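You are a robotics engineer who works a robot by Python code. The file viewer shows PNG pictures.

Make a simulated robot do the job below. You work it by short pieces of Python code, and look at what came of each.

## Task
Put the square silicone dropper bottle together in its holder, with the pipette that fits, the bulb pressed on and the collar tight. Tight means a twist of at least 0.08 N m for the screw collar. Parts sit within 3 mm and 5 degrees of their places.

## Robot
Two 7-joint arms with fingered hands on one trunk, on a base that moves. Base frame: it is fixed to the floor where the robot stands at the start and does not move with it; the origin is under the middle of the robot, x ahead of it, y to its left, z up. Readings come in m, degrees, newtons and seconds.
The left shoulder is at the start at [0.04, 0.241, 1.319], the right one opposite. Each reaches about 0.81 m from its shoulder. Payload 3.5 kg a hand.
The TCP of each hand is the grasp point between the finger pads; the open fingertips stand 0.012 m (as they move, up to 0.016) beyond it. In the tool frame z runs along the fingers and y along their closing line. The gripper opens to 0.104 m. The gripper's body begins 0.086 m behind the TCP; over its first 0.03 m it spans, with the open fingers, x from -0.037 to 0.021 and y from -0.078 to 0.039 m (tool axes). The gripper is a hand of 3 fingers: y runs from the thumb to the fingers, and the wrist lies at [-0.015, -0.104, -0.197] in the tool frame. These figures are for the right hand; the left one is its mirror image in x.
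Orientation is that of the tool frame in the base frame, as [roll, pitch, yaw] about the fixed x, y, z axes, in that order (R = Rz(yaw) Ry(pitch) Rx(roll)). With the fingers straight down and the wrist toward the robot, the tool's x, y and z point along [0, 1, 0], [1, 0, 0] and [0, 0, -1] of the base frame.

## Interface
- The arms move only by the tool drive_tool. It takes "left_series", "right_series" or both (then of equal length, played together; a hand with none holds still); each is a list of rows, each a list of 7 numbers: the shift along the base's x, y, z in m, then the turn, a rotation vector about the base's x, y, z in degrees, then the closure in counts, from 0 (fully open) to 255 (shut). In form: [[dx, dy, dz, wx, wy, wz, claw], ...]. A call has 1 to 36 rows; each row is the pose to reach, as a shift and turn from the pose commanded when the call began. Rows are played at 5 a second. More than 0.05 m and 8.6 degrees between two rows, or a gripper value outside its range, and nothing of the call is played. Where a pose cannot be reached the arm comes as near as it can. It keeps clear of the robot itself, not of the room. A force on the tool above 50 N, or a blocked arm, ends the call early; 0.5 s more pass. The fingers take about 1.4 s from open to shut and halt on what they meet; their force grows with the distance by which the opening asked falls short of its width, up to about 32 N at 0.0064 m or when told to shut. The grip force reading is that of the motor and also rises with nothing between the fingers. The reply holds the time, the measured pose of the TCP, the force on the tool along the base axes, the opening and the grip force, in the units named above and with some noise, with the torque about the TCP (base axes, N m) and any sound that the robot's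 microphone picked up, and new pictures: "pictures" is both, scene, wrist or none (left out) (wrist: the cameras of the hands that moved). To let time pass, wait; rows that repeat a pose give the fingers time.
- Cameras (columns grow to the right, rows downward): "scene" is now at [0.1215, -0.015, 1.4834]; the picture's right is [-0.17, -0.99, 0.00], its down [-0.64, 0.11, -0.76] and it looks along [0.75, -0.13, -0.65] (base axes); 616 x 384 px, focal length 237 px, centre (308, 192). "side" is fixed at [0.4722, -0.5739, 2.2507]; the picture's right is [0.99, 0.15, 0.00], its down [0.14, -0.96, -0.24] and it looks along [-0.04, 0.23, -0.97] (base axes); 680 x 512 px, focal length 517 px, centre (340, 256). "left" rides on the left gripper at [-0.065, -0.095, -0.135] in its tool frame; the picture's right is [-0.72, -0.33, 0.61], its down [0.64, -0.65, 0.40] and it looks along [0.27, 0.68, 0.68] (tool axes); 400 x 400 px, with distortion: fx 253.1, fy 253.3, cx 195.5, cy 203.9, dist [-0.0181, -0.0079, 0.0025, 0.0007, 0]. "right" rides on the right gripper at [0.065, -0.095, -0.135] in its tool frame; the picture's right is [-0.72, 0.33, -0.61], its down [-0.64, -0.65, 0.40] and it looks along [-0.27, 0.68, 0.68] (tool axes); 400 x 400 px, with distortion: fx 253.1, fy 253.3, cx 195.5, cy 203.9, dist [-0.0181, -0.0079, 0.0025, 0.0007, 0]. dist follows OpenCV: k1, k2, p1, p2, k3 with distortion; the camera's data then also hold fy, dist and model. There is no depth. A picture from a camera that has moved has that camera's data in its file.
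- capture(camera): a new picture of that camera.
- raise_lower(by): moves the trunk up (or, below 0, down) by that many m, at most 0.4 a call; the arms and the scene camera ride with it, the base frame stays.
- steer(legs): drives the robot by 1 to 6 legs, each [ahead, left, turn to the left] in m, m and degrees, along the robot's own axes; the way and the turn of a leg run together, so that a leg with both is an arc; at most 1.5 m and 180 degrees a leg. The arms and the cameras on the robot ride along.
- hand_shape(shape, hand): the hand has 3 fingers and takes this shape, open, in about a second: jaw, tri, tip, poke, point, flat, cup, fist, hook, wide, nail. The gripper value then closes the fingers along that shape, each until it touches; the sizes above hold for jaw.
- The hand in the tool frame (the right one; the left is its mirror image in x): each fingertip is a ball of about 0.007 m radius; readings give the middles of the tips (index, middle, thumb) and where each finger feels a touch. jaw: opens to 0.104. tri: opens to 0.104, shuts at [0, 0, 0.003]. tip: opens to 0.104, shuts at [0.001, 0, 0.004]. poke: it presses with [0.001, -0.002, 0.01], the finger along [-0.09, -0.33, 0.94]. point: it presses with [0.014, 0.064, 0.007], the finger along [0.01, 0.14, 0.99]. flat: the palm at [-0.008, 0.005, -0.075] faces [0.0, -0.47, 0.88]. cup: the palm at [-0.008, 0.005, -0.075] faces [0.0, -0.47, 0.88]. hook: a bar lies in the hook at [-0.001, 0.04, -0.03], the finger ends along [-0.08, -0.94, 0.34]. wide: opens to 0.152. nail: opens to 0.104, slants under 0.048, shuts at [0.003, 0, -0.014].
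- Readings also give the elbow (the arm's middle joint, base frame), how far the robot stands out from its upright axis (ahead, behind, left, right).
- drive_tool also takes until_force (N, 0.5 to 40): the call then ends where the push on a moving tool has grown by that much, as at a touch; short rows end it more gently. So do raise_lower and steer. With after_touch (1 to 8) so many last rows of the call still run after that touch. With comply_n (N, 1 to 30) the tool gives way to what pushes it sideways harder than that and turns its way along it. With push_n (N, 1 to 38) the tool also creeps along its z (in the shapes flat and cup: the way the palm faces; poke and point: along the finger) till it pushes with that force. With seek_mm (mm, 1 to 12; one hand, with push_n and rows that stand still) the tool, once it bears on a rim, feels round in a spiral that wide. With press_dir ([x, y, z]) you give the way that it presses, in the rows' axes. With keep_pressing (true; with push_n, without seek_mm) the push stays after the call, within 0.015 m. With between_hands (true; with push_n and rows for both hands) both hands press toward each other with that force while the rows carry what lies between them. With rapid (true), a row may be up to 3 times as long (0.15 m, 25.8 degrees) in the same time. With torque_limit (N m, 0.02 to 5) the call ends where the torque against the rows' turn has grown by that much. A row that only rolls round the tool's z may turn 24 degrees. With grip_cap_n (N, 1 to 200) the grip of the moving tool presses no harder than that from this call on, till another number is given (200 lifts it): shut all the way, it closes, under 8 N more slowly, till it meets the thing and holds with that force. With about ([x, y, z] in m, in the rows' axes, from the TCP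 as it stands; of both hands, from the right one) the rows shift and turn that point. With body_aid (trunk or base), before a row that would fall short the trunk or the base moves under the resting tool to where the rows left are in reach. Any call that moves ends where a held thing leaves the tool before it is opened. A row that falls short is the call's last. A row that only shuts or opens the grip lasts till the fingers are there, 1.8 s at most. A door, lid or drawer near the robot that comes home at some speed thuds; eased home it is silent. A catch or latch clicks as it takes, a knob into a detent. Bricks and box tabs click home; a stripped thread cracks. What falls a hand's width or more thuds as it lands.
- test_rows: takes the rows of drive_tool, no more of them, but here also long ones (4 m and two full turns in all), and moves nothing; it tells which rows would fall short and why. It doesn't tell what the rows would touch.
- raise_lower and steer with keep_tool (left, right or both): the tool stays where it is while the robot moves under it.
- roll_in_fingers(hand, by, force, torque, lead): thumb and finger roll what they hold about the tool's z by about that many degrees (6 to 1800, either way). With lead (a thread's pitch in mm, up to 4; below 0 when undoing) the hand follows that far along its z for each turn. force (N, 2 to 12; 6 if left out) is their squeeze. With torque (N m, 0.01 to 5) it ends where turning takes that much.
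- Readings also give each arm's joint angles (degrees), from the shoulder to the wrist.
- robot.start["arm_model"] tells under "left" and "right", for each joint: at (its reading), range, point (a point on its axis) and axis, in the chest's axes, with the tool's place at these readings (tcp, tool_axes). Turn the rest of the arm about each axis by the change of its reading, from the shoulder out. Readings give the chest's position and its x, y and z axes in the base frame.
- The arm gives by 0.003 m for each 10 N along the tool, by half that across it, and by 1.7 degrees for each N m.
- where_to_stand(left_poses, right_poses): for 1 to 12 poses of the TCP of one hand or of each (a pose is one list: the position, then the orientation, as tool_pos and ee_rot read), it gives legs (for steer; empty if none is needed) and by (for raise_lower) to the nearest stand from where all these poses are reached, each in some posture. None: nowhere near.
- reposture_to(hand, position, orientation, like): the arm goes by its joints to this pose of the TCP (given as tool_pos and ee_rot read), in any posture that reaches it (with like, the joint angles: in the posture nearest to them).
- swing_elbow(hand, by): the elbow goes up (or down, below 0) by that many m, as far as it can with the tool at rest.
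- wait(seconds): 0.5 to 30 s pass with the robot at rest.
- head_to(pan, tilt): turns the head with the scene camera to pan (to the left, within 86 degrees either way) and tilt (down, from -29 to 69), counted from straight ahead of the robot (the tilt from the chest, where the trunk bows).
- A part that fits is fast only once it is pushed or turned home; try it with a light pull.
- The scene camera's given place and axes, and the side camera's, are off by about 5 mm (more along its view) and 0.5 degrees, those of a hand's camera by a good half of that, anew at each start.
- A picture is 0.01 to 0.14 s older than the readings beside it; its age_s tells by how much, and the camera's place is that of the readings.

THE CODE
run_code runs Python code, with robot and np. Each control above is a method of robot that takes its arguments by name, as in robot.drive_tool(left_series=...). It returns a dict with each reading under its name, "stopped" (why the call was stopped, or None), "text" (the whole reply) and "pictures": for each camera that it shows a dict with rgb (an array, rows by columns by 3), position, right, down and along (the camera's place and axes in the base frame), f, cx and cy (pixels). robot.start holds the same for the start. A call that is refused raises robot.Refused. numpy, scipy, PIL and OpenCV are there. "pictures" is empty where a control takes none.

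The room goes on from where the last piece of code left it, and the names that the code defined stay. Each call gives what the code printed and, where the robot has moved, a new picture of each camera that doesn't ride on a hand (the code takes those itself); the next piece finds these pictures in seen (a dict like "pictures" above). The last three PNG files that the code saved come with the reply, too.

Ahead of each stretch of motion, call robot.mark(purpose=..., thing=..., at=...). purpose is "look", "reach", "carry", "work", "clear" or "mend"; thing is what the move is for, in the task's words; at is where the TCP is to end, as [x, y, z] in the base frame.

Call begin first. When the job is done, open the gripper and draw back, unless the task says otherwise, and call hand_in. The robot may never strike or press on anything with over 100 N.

Request:
begin()

```text
The code runs in /workdir/runs/start0.
clock: 0.0
left_tool_pos: [0.386, 0.1358, 1.0584]
left_ee_rot: [-179.9, 0.1, 90.0]
left_force: [-0.3, -0.8, -0.6]
left_ft_torque: [-0.01, 0.01, 0.03]
left_gripper_width: 0.1038
left_finger_force: 0.1
left_shape: jaw
left_fingertips: [[-0.0066, 0.0578, 0.0034], [0.0114, 0.0585, 0.003], [-0.0001, -0.0583, 0.0024]]
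left_joint angles: [17.2, 2.0, -23.2, 137.1, -7.8, -114.9, 18.9]
left_elbow: [0.138, 0.2374, 1.0351]
right_tool_pos: [0.4515, -0.2491, 1.0569]
right_ee_rot: [-180.0, -0.1, 89.9]
right_force: [0.3, -0.3, -0.5]
right_ft_torque: [0.0, 0.04, 0.04]
right_gripper_width: 0.1036
right_finger_force: 0.1
right_shape: jaw
right_fingertips: [[0.0057, 0.0579, 0.0028], [-0.0109, 0.059, 0.0035], [0.0003, -0.0584, 0.0024]]
right_joint angles: [24.7, 30.4, -14.5, 125.9, 24.4, -100.4, 28.6]
right_elbow: [0.1627, -0.3868, 1.083]
trunk travel left (down, up): [-0.415, 0.34]
robot x, y, heading: [-0.0047, 0.0017, -0.1]
stands out: [0.528, 0.24, 0.305, 0.458]
chest position: [0.02, -0.0004, 1.3206]
chest axes: [[0.9985, 0.0, -0.0543], [0.0, 1.0, 0.0], [0.0543, 0.0, 0.9985]]
head pan, tilt: [-9.9, 40.2]
at 0 s; pictures: scene, side
```

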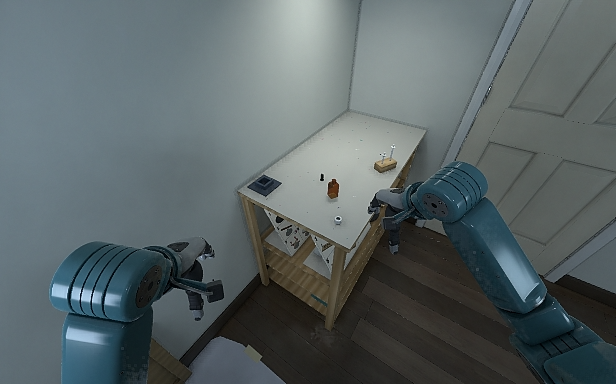

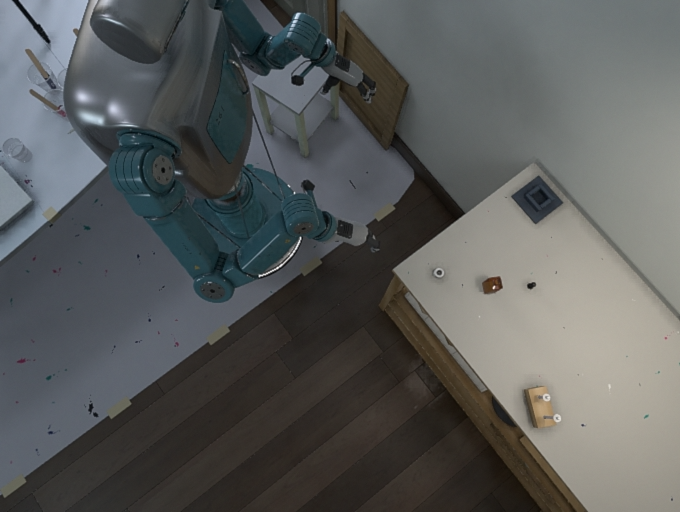

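```python
import numpy as np, cv2
from PIL import Image
print(robot.start.keys())
P=robot.start['pictures']
for k,v in P.items():
    print(k,{a:(b if a!='rgb' else b.shape) for a,b in v.items()})
def crop(pic,x0,y0,x1,y1,s,name):
    im=pic['rgb'][y0:y1,x0:x1]
    im=cv2.resize(im,None,fx=s,fy=s,interpolation=cv2.INTER_CUBIC)
    Image.fromarray(im).save(name)
crop(P['scene'],230,100,440,260,5,'a.png')
crop(P['side'],380,150,680,450,4,'b.png')
print(robot.start['arm_model'])
print(robot.start['text'])
```

```text
dict_keys(['stopped', 'text', 'clock', 'left_tool_pos', 'left_ee_rot', 'left_force', 'left_ft_torque', 'left_gripper_width', 'left_finger_force', 'left_shape', 'left_fingertips', 'left_joint angles', 'left_elbow', 'right_tool_pos', 'right_ee_rot', 'right_force', 'right_ft_torque', 'right_gripper_width', 'right_finger_force', 'right_shape', 'right_fingertips', 'right_joint angles', 'right_elbow', 'trunk travel left (down, up)', 'robot x, y, heading', 'stands out', 'chest position', 'chest axes', 'head pan, tilt', 'pictures', 'arm_model'])
scene {'position': array([ 0.1215, -0.015 ,  1.4834]), 'right': array([-0.1713, -0.9852,  0.    ]), 'down': array([-0.6359,  0.1105, -0.7638]), 'along': array([ 0.7525, -0.1308, -0.6454]), 'f': 236.7, 'cx': 308.0, 'cy': 192.0, 'age_s': 0.023, 'rgb': (384, 616, 3)}
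right {'position': array([ 0.3579, -0.1839,  1.1933]), 'right': array([ 0.3259, -0.7193,  0.6134]), 'down': array([-0.6528, -0.6407, -0.4042]), 'along': array([ 0.6837, -0.2687, -0.6784]), 'f': 253.1, 'cx': 195.5, 'cy': 203.9, 'fy': 253.3, 'dist': array([-0.0181, -0.0079,  0.0025,  0.0007,  0.    ]), 'model': 'radial', 'age_s': 0.03, 'rgb': (400, 400, 3)}
left {'position': array([0.2917, 0.0714, 1.1936]), 'right': array([-0.325 , -0.7183, -0.6151]), 'down': array([-0.6523,  0.6412, -0.4041]), 'along': array([ 0.6848,  0.2699, -0.6769]), 'f': 253.1, 'cx': 195.5, 'cy': 203.9, 'fy': 253.3, 'dist': array([-0.0181, -0.0079,  0.0025,  0.0007,  0.    ]), 'model': 'radial', 'age_s': 0.024, 'rgb': (400, 400, 3)}
side {'position': array([ 0.4722, -0.5739,  2.2507]), 'right': array([0.989 , 0.1481, 0.    ]), 'down': array([ 0.1439, -0.9609, -0.2364]), 'along': array([-0.035 ,  0.2338, -0.9717]), 'f': 516.8, 'cx': 340.0, 'cy': 256.0, 'age_s': 0.069, 'rgb': (512, 680, 3)}
{'left': {'at': [17.19, 2.0, -23.15, 137.08, -7.83, -114.94, 18.86], 'range': [[-66.0, 170.0], [-23.0, 147.0], [-147.0, 147.0], [2.0, 144.0], [-164.0, 164.0], [-115.0, 115.0], [-172.0, 172.0]], 'point': [[0.02, 0.1735, 0.0], [0.02, 0.2405, 0.0], [0.0467, 0.2437, -0.0864], [0.1344, 0.2398, -0.2805], [0.193, 0.2061, -0.2158], [0.2659, 0.1506, -0.0501], [0.3013, 0.1506, -0.0922]], 'axis': [[0.0, -1.0, 0.0], [0.9554, 0.0, 0.2955], [-0.2953, -0.0349, 0.9548], [-0.3661, -0.9189, -0.1469], [-0.3847, 0.2932, -0.8752], [-0.2473, -0.9463, -0.2083], [-0.6442, 0.0, 0.7649]], 'slides': [False, False, False, False, False, False, False], 'tcp': [0.3808, 0.1355, -0.2414], 'tool_axes': [[0.0, 1.0, 0.0], [0.9985, 0.0, 0.0542], [0.0542, 0.0, -0.9985]]}, 'right': {'at': [24.74, 30.39, -14.49, 125.92, 24.4, -100.45, 28.63], 'range': [[-66.0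, 170.0], [-23.0, 147.0], [-147.0, 147.0], [2.0, 144.0], [-164.0, 164.0], [-115.0, 115.0], [-172.0, 172.0]], 'point': [[0.02, -0.1735, 0.0], [0.02, -0.2405, 0.0], [0.0527, -0.2863, -0.0709], [0.1556, -0.3869, -0.2279], [0.2282, -0.353, -0.1794], [0.331, -0.2638, -0.0479], [0.3664, -0.2638, -0.09]], 'axis': [[0.0, -1.0, 0.0], [-0.9082, 0.0, -0.4185], [0.3609, -0.5059, -0.7834], [0.0222, -0.8351, 0.5496], [0.5433, 0.4716, 0.6946], [0.367, -0.8775, 0.3087], [0.6441, 0.0002, -0.765]], 'slides': [False, False, False, False, False, False, False], 'tcp': [0.4459, -0.2486, -0.2392], 'tool_axes': [[-0.0005, 1.0, -0.0002], [0.9985, 0.0005, 0.054], [0.054, -0.0001, -0.9985]]}}
clock: 0.0
left_tool_pos: [0.386, 0.1358, 1.0584]
left_ee_rot: [-179.9, 0.1, 90.0]
left_force: [-0.3, -0.8, -0.6]
left_ft_torque: [-0.01, 0.01, 0.03]
left_gripper_width: 0.1038
left_finger_force: 0.1
left_shape: jaw
left_fingertips: [[-0.0066, 0.0578, 0.0034], [0.0114, 0.0585, 0.003], [-0.0001, -0.0583, 0.0024]]
left_joint angles: [17.2, 2.0, -23.2, 137.1, -7.8, -114.9, 18.9]
left_elbow: [0.138, 0.2374, 1.0351]
right_tool_pos: [0.4515, -0.2491, 1.0569]
right_ee_rot: [-180.0, -0.1, 89.9]
right_force: [0.3, -0.3, -0.5]
right_ft_torque: [0.0, 0.04, 0.04]
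right_gripper_width: 0.1036
right_finger_force: 0.1
right_shape: jaw
right_fingertips: [[0.0057, 0.0579, 0.0028], [-0.0109, 0.059, 0.0035], [0.0003, -0.0584, 0.0024]]
right_joint angles: [24.7, 30.4, -14.5, 125.9, 24.4, -100.4, 28.6]
right_elbow: [0.1627, -0.3868, 1.083]
trunk travel left (down, up): [-0.415, 0.34]
robot x, y, heading: [-0.0047, 0.0017, -0.1]
stands out: [0.528, 0.24, 0.305, 0.458]
chest position: [0.02, -0.0004, 1.3206]
chest axes: [[0.9985, 0.0, -0.0543], [0.0, 1.0, 0.0], [0.0543, 0.0, 0.9985]]
head pan, tilt: [-9.9, 40.2]
at 0 s; pictures: a.png, b.png
```

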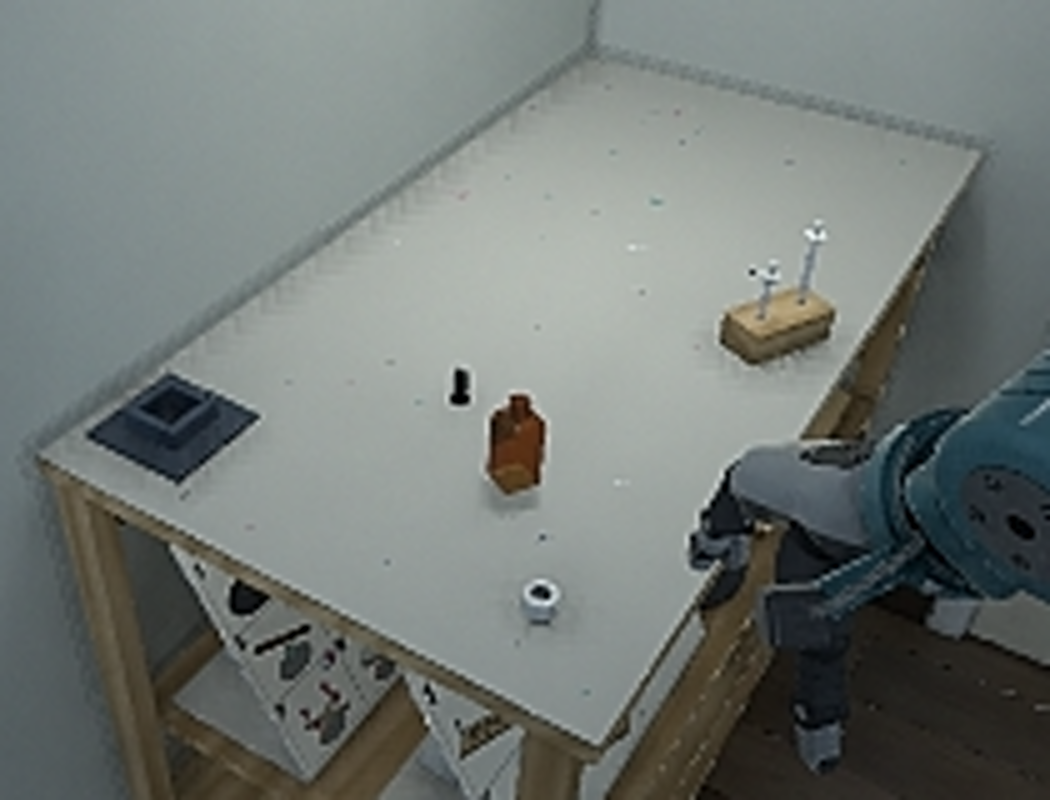

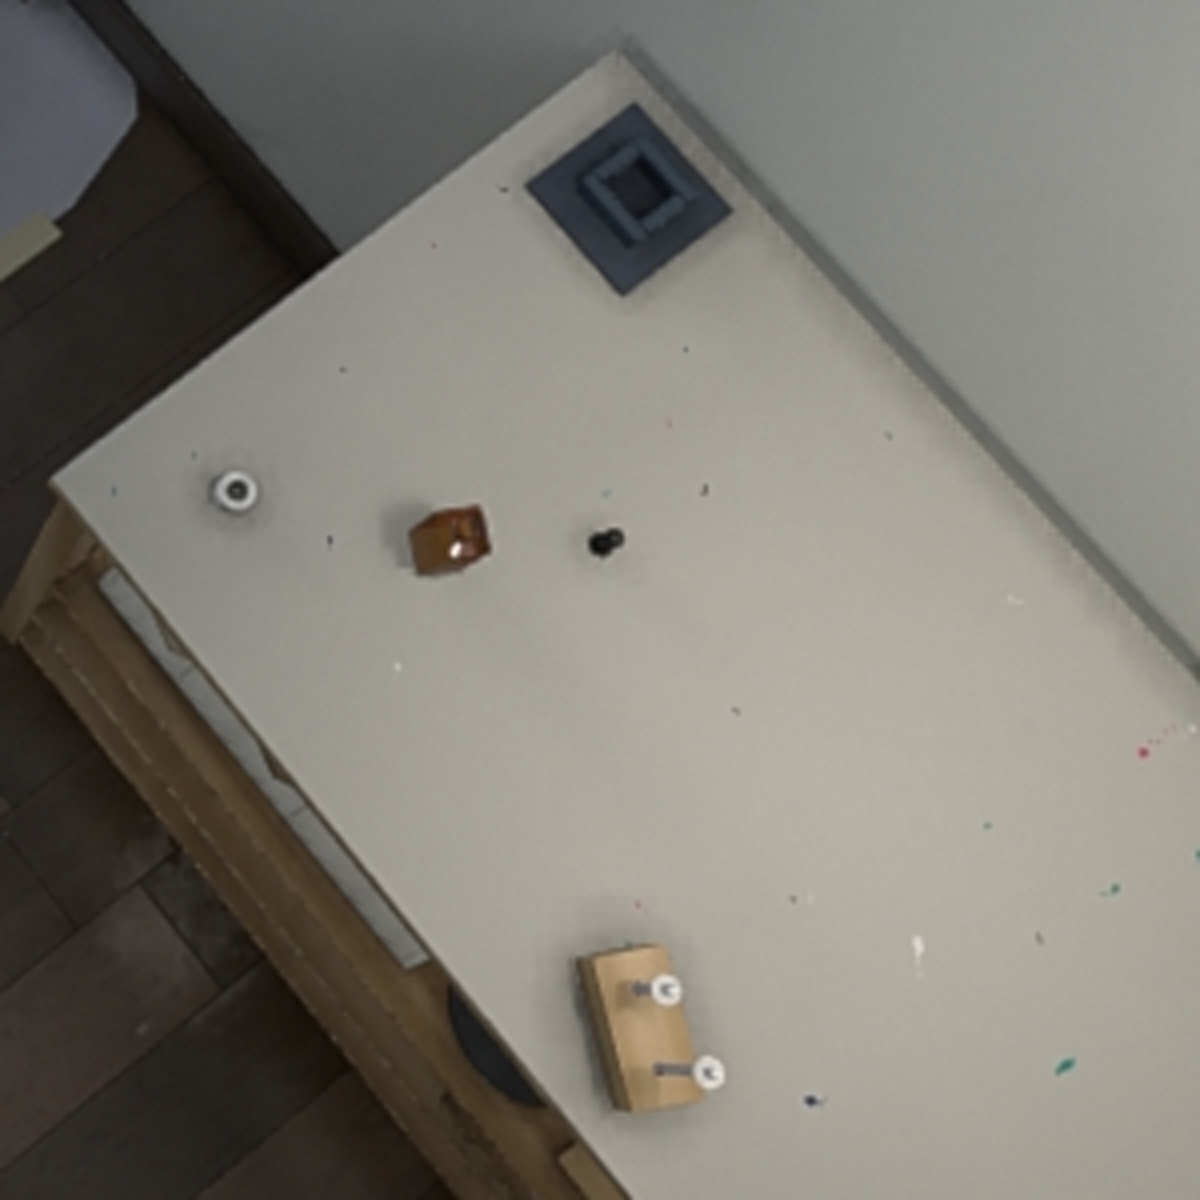

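```python
def ray(pic,u,v):
    if 'dist' in pic:
        K=np.array([[pic['f'],0,pic['cx']],[0,pic['fy'],pic['cy']],[0,0,1]])
        p=cv2.undistortPoints(np.array([[[u,v]]],float),K,np.array(pic['dist'],float))[0,0]
        x,y=p
    else:
        x=(u-pic['cx'])/pic['f']; y=(v-pic['cy'])/pic['f']
    d=np.array(pic['along'])+x*np.array(pic['right'])+y*np.array(pic['down'])
    return np.array(pic['position'],float), d/np.linalg.norm(d)
def proj(pic,p):
    q=np.atleast_2d(p)-pic['position']
    c=np.stack([q@pic['right'],q@pic['down'],q@pic['along']],1)
    if 'dist' in pic:
        K=np.array([[pic['f'],0,pic['cx']],[0,pic['fy'],pic['cy']],[0,0,1]])
        o=cv2.projectPoints(c,np.zeros(3),np.zeros(3),K,np.array(pic['dist'],float))[0][:,0]
    else:
        o=np.stack([c[:,0]/c[:,2]*pic['f']+pic['cx'],c[:,1]/c[:,2]*pic['f']+pic['cy']],1)
    return o if np.ndim(p)>1 else o[0]
def tri(*rs):
    A=np.zeros((3,3));b=np.zeros(3)
    for o,d in rs:
        M=np.eye(3)-np.outer(d,d);A+=M;b+=M@o
    p=np.linalg.solve(A,b)
    return p,[float(np.linalg.norm(np.cross(p-o,d))) for o,d in rs]
def onz(pic,u,v,z):
    o,d=ray(pic,u,v); return o+d*(z-o[2])/d[2]
np.set_printoptions(precision=4,suppress=True)
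sc=P['scene'];sd=P['side']
A=lambda x,y:(230+(x+.5)/5-.5,100+(y+.5)/5-.5)
B=lambda x,y:(380+(x+.5)/4-.5,150+(y+.5)/4-.5)
pts={'corner_near':((600,748),(52,482)),'corner_left':((38,456),(617,52)),'collar':((541,594),(236,490)),'bulbtop':((461,372),(614,537)),'bottletop':((520,398),(470,532)),
'pipS':((772,272),(667,989)),'pipL':((816,233),(709,1072)),'hold_near':((178,483),(527,186)),'hold_r':((260,416),(623,296)),'hold_far':((172,373),(733,209)),'hold_l':((88,435),(636,103))}
pts['hold_near']=((178,483),(527,186))
for k,(a,b) in pts.items():
    print(k,tri(ray(sc,*A(*a)),ray(sd,*B(*b))))
Image.fromarray(cv2.resize(P['right']['rgb'],None,fx=2,fy=2,interpolation=cv2.INTER_CUBIC)).save('a.png')
Image.fromarray(cv2.resize(P['left']['rgb'],None,fx=2,fy=2,interpolation=cv2.INTER_CUBIC)).save('b.png')
Image.fromarray(cv2.resize(P['side']['rgb'],None,fx=2,fy=2,interpolation=cv2.INTER_CUBIC)).save('c.png')
```

```text
corner_near (array([ 0.578 , -0.2426,  0.8115]), [0.004881417880990233, 0.004881417880990327])
corner_left (array([0.9531, 0.1478, 0.8176]), [0.00691987419080212, 0.006919874190802199])
collar (array([ 0.7043, -0.2339,  0.8337]), [0.004920289169253915, 0.00492028916925398])
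bulbtop (array([ 0.9622, -0.2307,  0.854 ]), [0.007239292472766024, 0.007239292472766092])
bottletop (array([ 0.8505, -0.2533,  0.9046]), [0.007795110021061103, 0.007795110021061133])
pipS (array([ 0.9935, -0.5289,  0.9092]), [0.006323114116630883, 0.006323114116630945])
pipL (array([ 1.0116, -0.5747,  0.9353]), [0.006591509518738695, 0.006591509518738798])
hold_near (array([0.8934, 0.0294, 0.8203]), [0.006010139413865863, 0.006010139413865928])
hold_r (array([ 0.9664, -0.0468,  0.8259]), [0.006022704421925386, 0.006022704421925301])
hold_far (array([1.0391, 0.0289, 0.8313]), [0.005617591977554146, 0.0056175919775542545])
hold_l (array([0.967 , 0.1049, 0.8246]), [0.006160227170383662, 0.00616022717038357])
at 0 s; pictures: a.png, b.png, c.png
```

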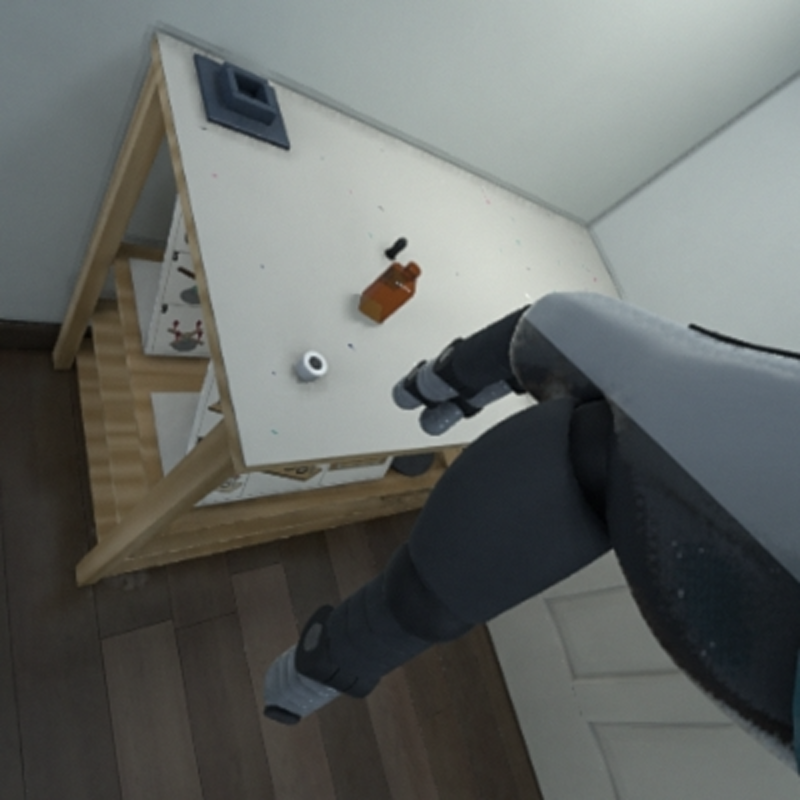

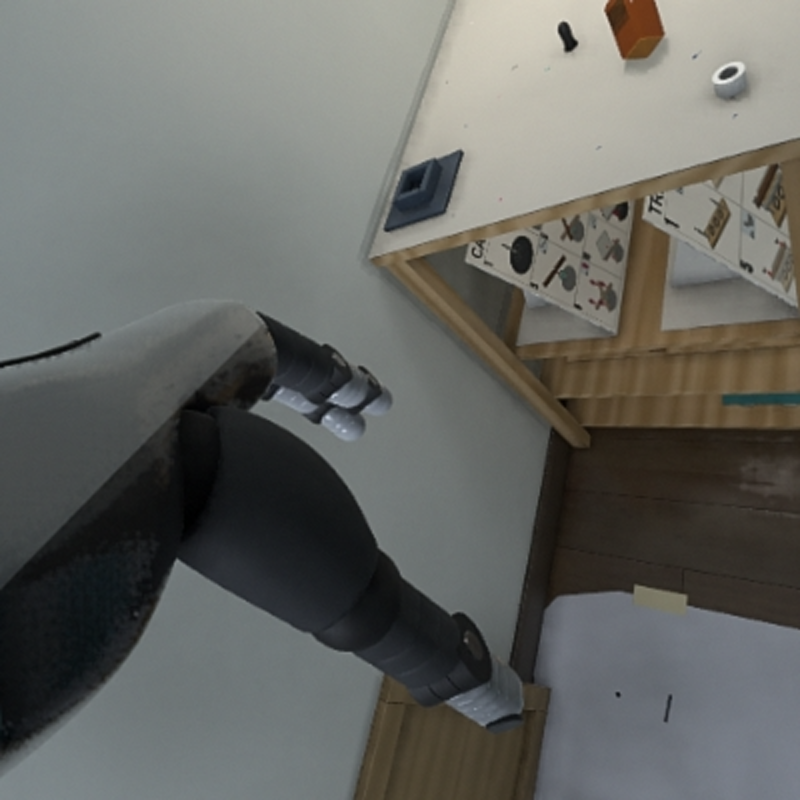

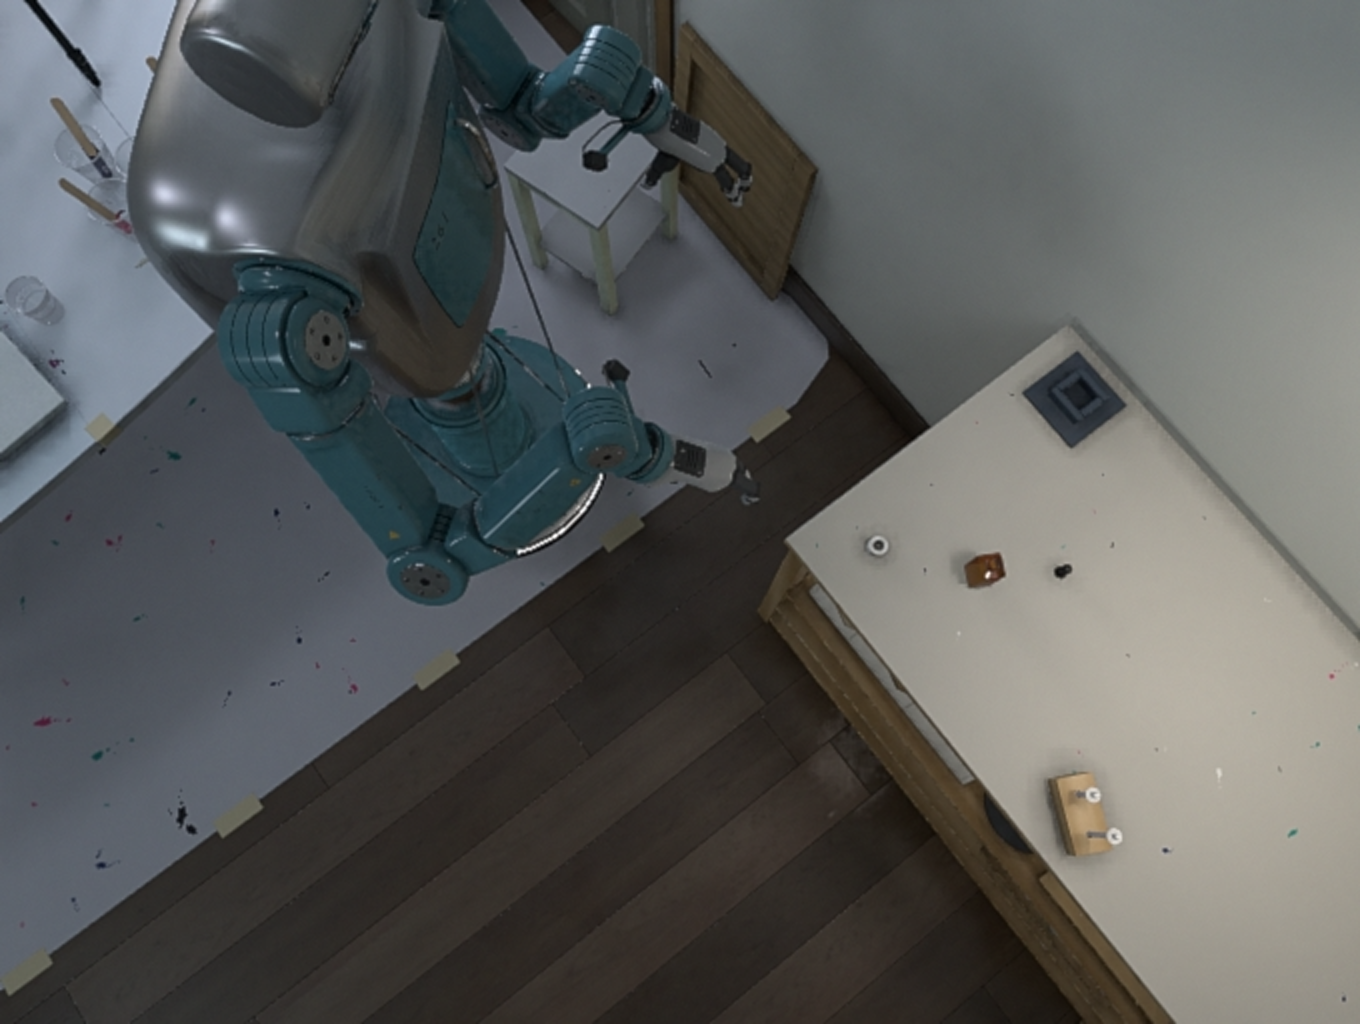

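```python
from scipy.spatial.transform import Rotation as Rot
C0=np.array([0.578,-0.243]); ang=np.radians(-43.9); U=np.array([np.cos(ang),np.sin(ang)]); V=np.array([-U[1],U[0]])
tuv=lambda u,v:C0+u*U+v*V
obj={'holder':[0.966,0.029,0.92],'bottle':[0.85,-0.253,0.89],'bulb':[0.962,-0.231,0.84],'collar':[0.704,-0.234,0.83],'pip':[0.9935,-0.529,0.905]}
for k,p in obj.items(): print(k,(np.array(p[:2])-C0)@U,(np.array(p[:2])-C0)@V)
r=robot.where_to_stand(right_poses=[[*p,180,0,90] for p in obj.values()]); print(r)
r=robot.where_to_stand(left_poses=[[*p,180,0,90] for p in obj.values()]); print(r)
for x in [0.6,0.65,0.7,0.75,0.8,0.85,0.9]:
    r=robot.where_to_stand(right_poses=[[x,-0.24,0.92,180,0,90],[x,-0.24,1.0,180,0,90]]); print(x,r['text'])
```

```text
holder 0.09096853404094708 0.46502981174806535
bottle 0.20292392065980805 0.18139978617421784
bulb 0.2683708049459372 0.27491291539807616
collar 0.08454882361723934 0.0938535903678754
pip 0.4977019097900599 0.08203084170802584
{'stopped': None, 'text': 'legs: [[0.45, 0.0, 0.0], [0.0, 0.0, 15.0]]\nby: 0.0', 'legs': [[0.45, 0.0, 0.0], [0.0, 0.0, 15.0]], 'by': 0.0, 'pictures': {}}
{'stopped': None, 'text': 'legs: [[0.525, -0.525, 0.0]]\nby: 0.0', 'legs': [[0.525, -0.525, 0.0]], 'by': 0.0, 'pictures': {}}
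0.6 legs: []
by: -0.1
0.65 legs: []
by: -0.2
0.7 legs: [[0.15, 0.0, 0.0]]
by: 0.0
0.75 legs: [[0.15, 0.0, 0.0]]
by: -0.1
0.8 legs: [[0.15, 0.0, 0.0]]
by: -0.2
0.85 legs: [[0.3, 0.0, 0.0]]
by: 0.0
0.9 legs: [[0.3, 0.0, 0.0]]
by: -0.1
at 0 s; pictures: scene, side
```

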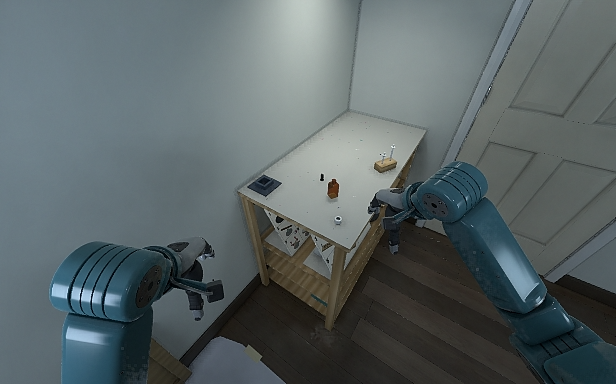

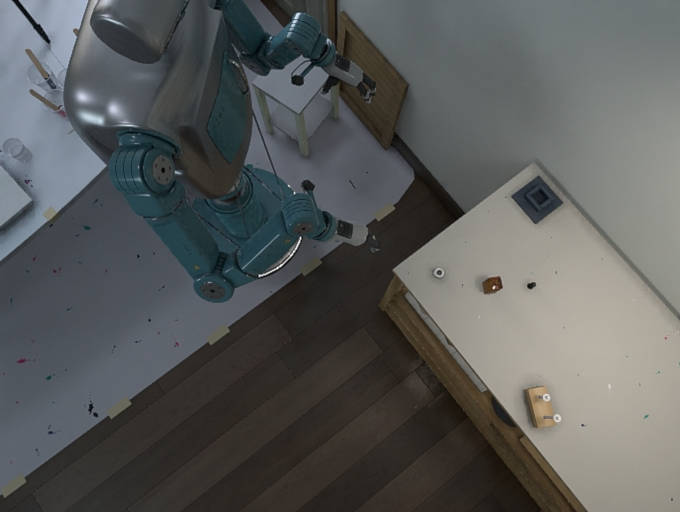

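```python
AM=robot.start['arm_model']
def fk(hand,q,full=False):
    m=AM[hand]; R=np.eye(3); t=np.zeros(3); pts=[];axs=[]
    for i in range(7):
        a=np.array(m['axis'][i]);a=a/np.linalg.norm(a);p=np.array(m['point'][i])
        pts.append(R@p+t);axs.append(R@a)
        Ri=Rot.from_rotvec(a*np.radians(q[i]-m['at'][i])).as_matrix()
        t=R@(p-Ri@p)+t; R=R@Ri
    tcp=R@np.array(m['tcp'])+t; TR=R@np.array(m['tool_axes']).T
    return (tcp,TR,np.array(pts),np.array(axs)) if full else (tcp,TR)
s=robot.start
Rc=np.array(s['chest axes']).T; pc=np.array(s['chest position'])
for h in ['left','right']:
    p,R=fk(h,s[h+'_joint angles']); print(pc+Rc@p,Rot.from_matrix(Rc@R).as_euler('xyz',degrees=True),s[h+'_tool_pos'])
    print(pc+np.array(AM[h]['point'])@Rc.T)
for x in np.arange(0.6,0.86,0.02):
    t=robot.test_rows(right_series=[[x-0.4515,0,-0.12,0,0,0,0]])
    print(round(x,2),t['text'])
```

```text
[0.3872 0.1347 1.0591] [179.9501   0.0427  89.9475] [0.386, 0.1358, 1.0584]
[[0.04   0.1731 1.3195]
 [0.04   0.2401 1.3195]
 [0.0619 0.2433 1.2318]
 [0.139  0.2394 1.0332]
 [0.201  0.2057 1.0946]
 [0.2828 0.1502 1.2561]
 [0.3158 0.1502 1.2122]]
[ 0.4522 -0.249   1.0572] [-179.9649    0.0202   90.0607] [0.4515, -0.2491, 1.0569]
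[[ 0.04   -0.1739  1.3195]
 [ 0.04   -0.2409  1.3195]
 [ 0.0688 -0.2867  1.2469]
 [ 0.163  -0.3873  1.0846]
 [ 0.2381 -0.3534  1.1291]
 [ 0.3479 -0.2642  1.2548]
 [ 0.381  -0.2642  1.2108]]
0.6 every row is in reach
right fingertips at the last pose, as now bent (base frame): [[0.658, -0.243, 0.934], [0.659, -0.26, 0.933], [0.541, -0.249, 0.935]]
0.62 every row is in reach
right fingertips at the last pose, as now bent (base frame): [[0.678, -0.243, 0.934], [0.679, -0.26, 0.933], [0.561, -0.249, 0.935]]
0.64 every row is in reach
right fingertips at the last pose, as now bent (base frame): [[0.698, -0.243, 0.934], [0.699, -0.26, 0.933], [0.581, -0.249, 0.935]]
0.66 every row is in reach
right fingertips at the last pose, as now bent (base frame): [[0.718, -0.243, 0.934], [0.719, -0.26, 0.933], [0.601, -0.249, 0.935]]
0.68 every row is in reach
right fingertips at the last pose, as now bent (base frame): [[0.738, -0.243, 0.934], [0.739, -0.26, 0.933], [0.621, -0.249, 0.935]]
0.7 right hand would fall short: row 1 (row 1: the arm is stretched; short by 0.005 m and 0.0 degrees; the last pose is in reach with the trunk moved by -0.1 m; with body_aid the robot looks for a place from which the rows are in reach)
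right fingertips at the last pose, as now bent (base frame): [[0.758, -0.243, 0.934], [0.759, -0.26, 0.933], [0.641, -0.249, 0.935]]
0.72 right hand would fall short: row 1 (row 1: the arm is stretched; short by 0.022 m and 0.0 degrees; the last pose is in reach with the trunk moved by -0.15 m; with body_aid the robot looks for a place from which the rows are in reach)
right fingertips at the last pose, as now bent (base frame): [[0.778, -0.243, 0.934], [0.779, -0.26, 0.933], [0.661, -0.249, 0.935]]
0.74 right hand would fall short: row 1 (row 1: the arm is stretched; short by 0.042 m and 0.0 degrees; the last pose is in reach with the trunk moved by -0.1 m; with body_aid the robot looks for a place from which the rows are in reach)
right fingertips at the last pose, as now bent (base frame): [[0.798, -0.243, 0.934], [0.799, -0.26, 0.933], [0.681, -0.249, 0.935]]
0.76 right hand would fall short: row 1 (row 1: the arm is stretched; short by 0.06 m and 0.0 degrees; the last pose is in reach with the trunk moved by -0.15 m; with body_aid the robot looks for a place from which the rows are in reach)
right fingertips at the last pose, as now bent (base frame): [[0.818, -0.243, 0.934], [0.819, -0.26, 0.933], [0.701, -0.249, 0.935]]
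0.78 right hand would fall short: row 1 (row 1: the arm is stretched; short by 0.08 m and 0.0 degrees; the last pose is in reach with the trunk moved by -0.2 m; with body_aid the robot looks for a place from which the rows are in reach)
right fingertips at the last pose, as now bent (base frame): [[0.838, -0.243, 0.934], [0.839, -0.26, 0.933], [0.721, -0.249, 0.935]]
0.8 right hand would fall short: row 1 (row 1: the arm is stretched; short by 0.1 m and 0.0 degrees; the last pose is in reach with the trunk moved by -0.3 m; with body_aid the robot looks for a place from which the rows are in reach)
right fingertips at the last pose, as now bent (base frame): [[0.858, -0.243, 0.934], [0.859, -0.26, 0.933], [0.741, -0.249, 0.935]]
0.82 right hand would fall short: row 1 (row 1: the arm is stretched; short by 0.118 m and 0.0 degrees; the last pose is in reach with the trunk moved by -0.35 m; with body_aid the robot looks for a place from which the rows are in reach)
right fingertips at the last pose, as now bent (base frame): [[0.878, -0.243, 0.934], [0.879, -0.26, 0.933], [0.761, -0.249, 0.935]]
0.84 right hand would fall short: row 1 (row 1: the arm is stretched; short by 0.139 m and 0.0 degrees; no clear posture reaches the last pose from here; it does with the base 0.1 m ahead and 0.0 to the left and the trunk moved by -0.3; with body_aid the robot looks for a place from which the rows are in reach)
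right fingertips at the last pose, as now bent (base frame): [[0.898, -0.243, 0.934], [0.899, -0.26, 0.933], [0.781, -0.249, 0.935]]
at 0 s; pictures: scene, side
```

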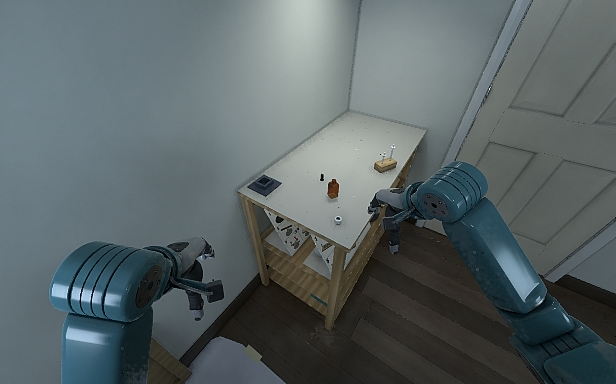

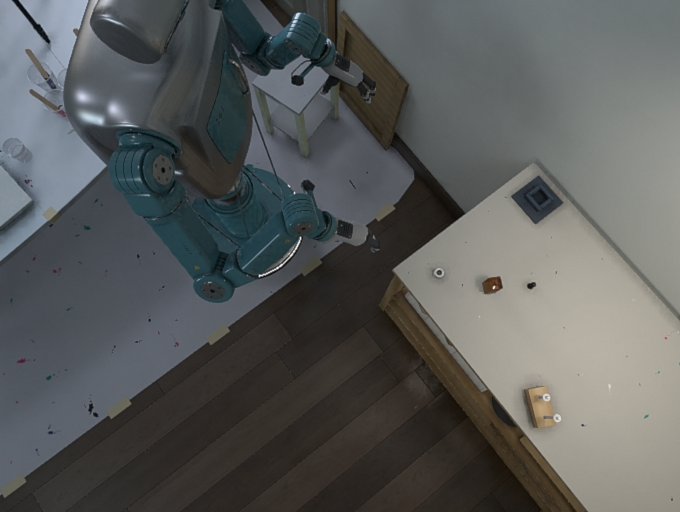

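```python
def avg(cam,n=6):
    ims=[]
    for i in range(n):
        p=robot.capture(camera=cam)['pictures'][cam]; ims.append(p['rgb'].astype(float))
    p=dict(p); p['rgb']=np.clip(np.mean(ims,0)+.5,0,255).astype(np.uint8); p['f32']=np.mean(ims,0); return p
def show(pic,name,box=None,s=4,curves=(),pts=(),gamma=1.0):
    H,W=pic['rgb'].shape[:2]
    x0,y0,x1,y1=box if box is not None else (0,0,W,H)
    x0=max(0,int(x0));y0=max(0,int(y0));x1=min(W,int(x1));y1=min(H,int(y1))
    src=pic.get('f32',pic['rgb']).astype(np.float32)[y0:y1,x0:x1]
    im=cv2.resize(src,None,fx=s,fy=s,interpolation=cv2.INTER_CUBIC)
    im=(np.clip(im/255,0,1)**gamma*255).astype(np.uint8).copy()
    cols=[(255,0,0),(0,255,0),(0,160,255),(255,255,0),(255,0,255),(0,255,255)]
    T=lambda q:((q-np.array([x0,y0])+.5)*s-.5)
    for i,c in enumerate(curves):
        q=T(proj(pic,np.array(c))); cv2.polylines(im,[np.round(q*16).astype(np.int32)],False,cols[i%6],1,cv2.LINE_AA,4)
    for i,c in enumerate(pts):
        q=T(proj(pic,np.array(c))); cv2.drawMarker(im,tuple(np.round(q).astype(int).tolist()),cols[i%6],cv2.MARKER_CROSS,10,1)
    Image.fromarray(im).save(name); print(name,'box',x0,y0,x1,y1,'s',s)
def circ(c,r,n=48):
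    a=np.linspace(0,2*np.pi,n+1); return np.array(c)+np.stack([r*np.cos(a),r*np.sin(a),0*a],1)
sd0=avg('side'); sc0=avg('scene'); rt0=avg('right'); lf0=avg('left')
show(sd0,'a.png',(120,80,400,320),4,curves=[circ([0,0,0.0],.24),circ([0,0,0.15],.24),circ([0,0,0.3],.24)],gamma=0.6)
wl=lambda v,z:[[*tuv(u,v),z] for u in np.linspace(-0.8,1.0,10)]
show(sd0,'b.png',(250,0,680,380),3,curves=[wl(0.55,0.0),wl(0.55,0.815),wl(0,0.815),[[*tuv(0,v),0.815] for v in (0,.54)],[[*tuv(0,v),0.0] for v in (0,.54)]],gamma=0.6)
```

```text
a.png box 120 80 400 320 s 4
b.png box 250 0 680 380 s 3
at 0 s; pictures: a.png, b.png
```

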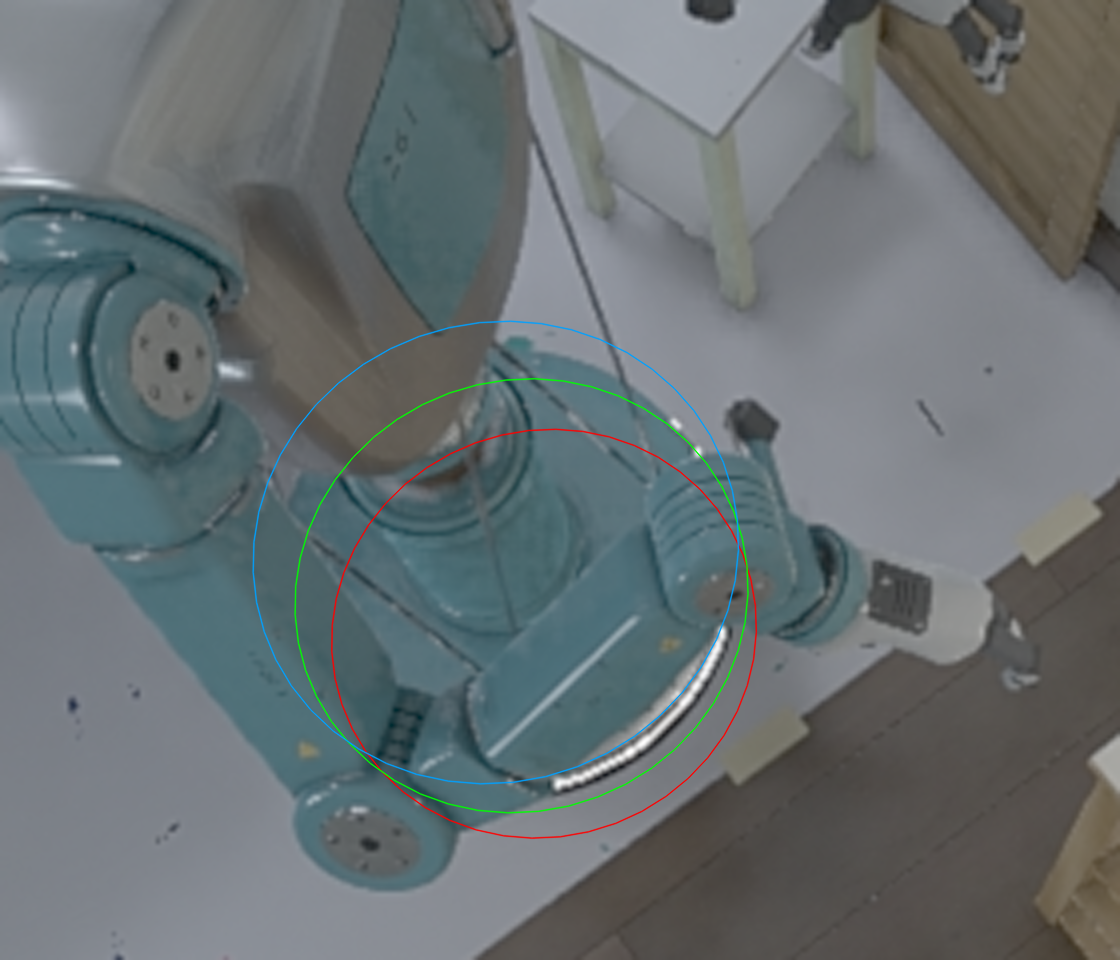

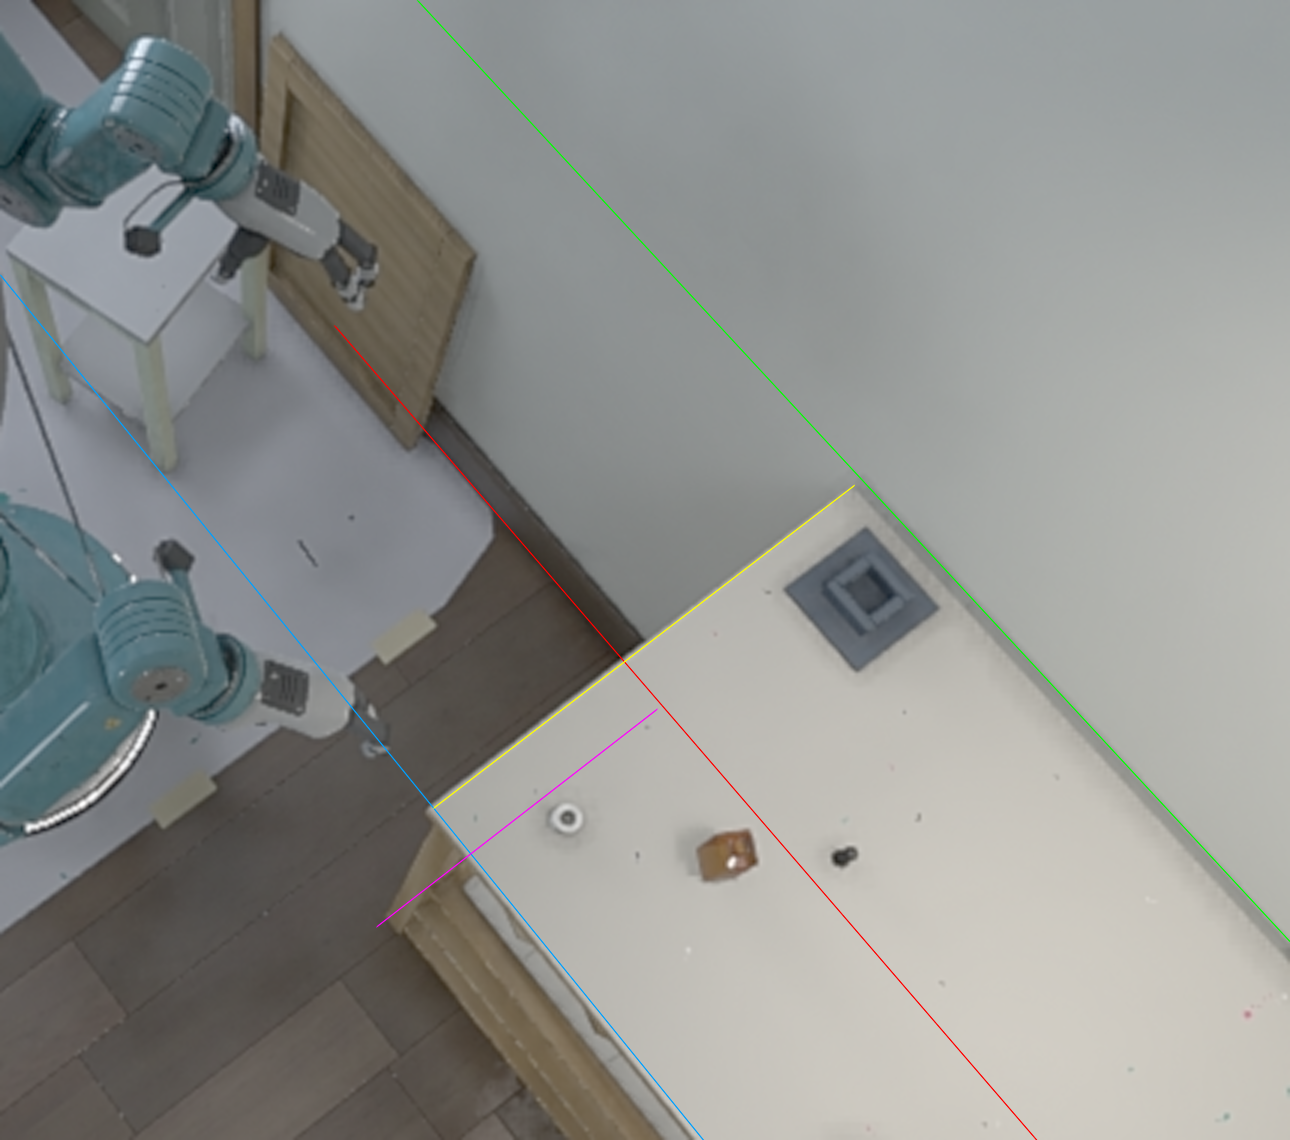

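```python
from scipy.optimize import least_squares
def Rtool(hd):  # fingers down, tool y heading hd (deg)
    return Rot.from_euler('xyz',[180,0,90+hd],degrees=True).as_matrix()
def ik_all(hand,p,R,pc,Rc,n=14,seed=0):
    m=AM[hand]; lo=np.array(m['range'])[:,0]; hi=np.array(m['range'])[:,1]
    pl=Rc.T@(np.array(p)-pc); Rl=Rc.T@R
    best=None
    rng=np.random.default_rng(seed)
    def res(q):
        t,TR=fk(hand,q)
        mar=np.minimum(q-lo,hi-q)
        return np.r_[(t-pl)*1000,Rot.from_matrix(TR@Rl.T).as_rotvec()*300,0.02*np.maximum(0,30-mar),0.002*(q-np.array(m['at']))]
    q0=np.clip(np.array(m['at'],float),lo+1,hi-1)
    r=least_squares(res,q0,bounds=(lo,hi),max_nfev=60)
    return r.x,np.linalg.norm(r.fun[:6]),np.minimum(r.x-lo,hi-r.x).min()
def chest_at(x,y,hd,dz,dx,tilt):
    Rz=Rot.from_euler('z',hd,degrees=True).as_matrix()
    return np.array([x,y,0])+Rz@np.array([0.025+dx,0,1.32+dz]), Rz@Rot.from_euler('y',tilt,degrees=True).as_matrix()
keys=[('bottle',[0.85,-0.253,0.87],19),('hold',[0.966,0.029,0.875],46),('pip',[0.9935,-0.529,0.905],-20),('pipup',[0.9935,-0.529,1.0],-20),('holdup',[0.966,0.029,1.02],25),('hold2',[0.966,0.029,0.91],25),('bulb',[0.962,-0.231,0.835],10),('collar',[0.704,-0.234,0.828],10),('collar35',[0.704,-0.234,0.828],35),('start',[0.82,-0.27,1.05],5)]
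for (x,y,hd,dz,dx,tl) in [(0.37,-0.04,5,0,0,3.1),(0.37,-0.04,5,-0.12,0.03,6),(0.37,-0.04,0,-0.12,0.03,6)]:
    pc_,Rc_=chest_at(x,y,hd,dz,dx,tl); print(x,y,hd,dz)
    for k,p,h in keys:
        q,e,mg=ik_all('right',p,Rtool(h),pc_,Rc_); print('  ',k,np.round(q),round(e,1),round(mg))
```

```text
0.37 -0.04 5 0
   bottle [  6.  22. -10. 102.  23. -64.  -0.] 0.0 42
   hold [ 61.  -4. -70.  32.  61. -37.  -9.] 0.0 19
   pip [ 40.  35.  -7.  47.  27. -51.   9.] 0.0 45
   pipup [ 42.  40.  -6.  63.  28. -67.  12.] 0.0 48
   holdup [ 60.   1. -53.  67.  27. -71.  29.] 0.0 24
   hold2 [ 54.  -2. -55.  51.  22. -54.  27.] 0.0 21
   bulb [ 30.  18. -25.  68.  19. -51.  13.] 0.0 41
   collar [-11.  42. -35. 120.  -4. -56.  50.] 0.0 24
   collar35 [-13.  44. -26. 117.  23. -44.  10.] 0.0 27
   start [ 24.  50. -23. 132.  35. -90.  44.] 0.0 12
0.37 -0.04 5 -0.12
   bottle [ 13.  35. -11. 125.  31. -83.  15.] 0.0 19
   hold [ 58.   6. -51.  71.  39. -67.   5.] 0.0 29
   pip [ 38.  43.  -1.  75.  30. -74.  15.] 0.0 41
   pipup [ 49.  49.  -6.  79.  35. -86.  17.] 0.0 29
   holdup [ 76.   6. -57.  81.  39. -86.  38.] 0.0 29
   hold2 [ 62.   5. -56.  78.  28. -77.  35.] 0.0 28
   bulb [ 31.  25. -21.  96.  21. -75.  17.] 0.0 40
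   collar [ -5.  55. -34. 144.   5. -74.  57.] 13.4 0
   collar35 [-17.  53. -13. 143.  28. -61.  19.] 0.0 1
   start [ 61.  66. -38. 139.  62. -96.  59.] 0.0 5
0.37 -0.04 0 -0.12
   bottle [ 20.  31. -18. 120.  30. -83.  13.] 0.0 24
   hold [ 64.  -0. -59.  62.  45. -61.   4.] 0.0 23
   pip [ 46.  37.  -8.  70.  27. -73.  13.] 0.0 42
   pipup [ 57.  41. -11.  73.  30. -85.  14.] 0.0 30
   holdup [ 85.   2. -69.  73.  48. -78.  40.] 0.0 25
   hold2 [ 69.   0. -66.  70.  34. -70.  37.] 0.0 23
   bulb [ 37.  21. -27.  91.  22. -73.  17.] 0.0 42
   collar [ -8.  38. -24. 144.   6. -80.  35.] 0.0 0
   collar35 [ -8.  44. -17. 140.  31. -68.   9.] 0.0 4
   start [  62.   55.  -39.  135.   58. -100.   55.] 0.0 9
at 0 s; pictures: none, as the robot has not moved
```

```python
robot.mark(purpose='reach',thing='square bottle',at=[0.855,-0.24,1.057])
r=robot.steer(legs=[[0.378,-0.06,6.5]]); print(r['text'])
sd1=avg('side'); sc1=avg('scene'); rt1=avg('right'); lf1=avg('left')
show(rt1,'a.png',s=2.5); show(lf1,'b.png',s=2.5); show(sc1,'c.png',s=2)
```

```text
clock: 2.7
left_tool_pos: [0.7527, 0.1428, 1.0586]
left_ee_rot: [-179.9, 0.0, 96.8]
left_force: [0.5, 0.3, -0.2]
left_ft_torque: [0.01, 0.02, 0.02]
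left_gripper_width: 0.1038
left_finger_force: 0.0
left_shape: jaw
left_fingertips: [[-0.0066, 0.0578, 0.0034], [0.0114, 0.0585, 0.003], [-0.0001, -0.0583, 0.0024]]
left_joint angles: [17.2, 2.0, -23.2, 137.1, -7.8, -114.9, 18.9]
left_elbow: [0.4939, 0.2173, 1.033]
right_tool_pos: [0.8629, -0.2312, 1.0584]
right_ee_rot: [179.9, 0.0, 96.8]
right_force: [0.2, -0.1, -0.4]
right_ft_torque: [0.03, 0.01, -0.02]
right_gripper_width: 0.1036
right_finger_force: 0.1
right_shape: jaw
right_fingertips: [[0.0057, 0.0579, 0.0028], [-0.0109, 0.059, 0.0035], [0.0003, -0.0584, 0.0024]]
right_joint angles: [24.7, 30.4, -14.5, 125.9, 24.4, -100.4, 28.6]
right_elbow: [0.5918, -0.4018, 1.082]
trunk travel left (down, up): [-0.415, 0.34]
robot x, y, heading: [0.383, -0.0403, 7.1]
stands out: [0.528, 0.24, 0.305, 0.458]
chest position: [0.4038, -0.0345, 1.3193]
chest axes: [[0.9915, 0.1179, -0.0548], [-0.1181, 0.993, 0.0], [0.0544, 0.0065, 0.9985]]
head pan, tilt: [-9.9, 40.2]
a.png box 0 0 400 400 s 2.5
b.png box 0 0 400 400 s 2.5
c.png box 0 0 616 384 s 2
at 3 s; pictures: scene, side, a.png, b.png, c.png
```

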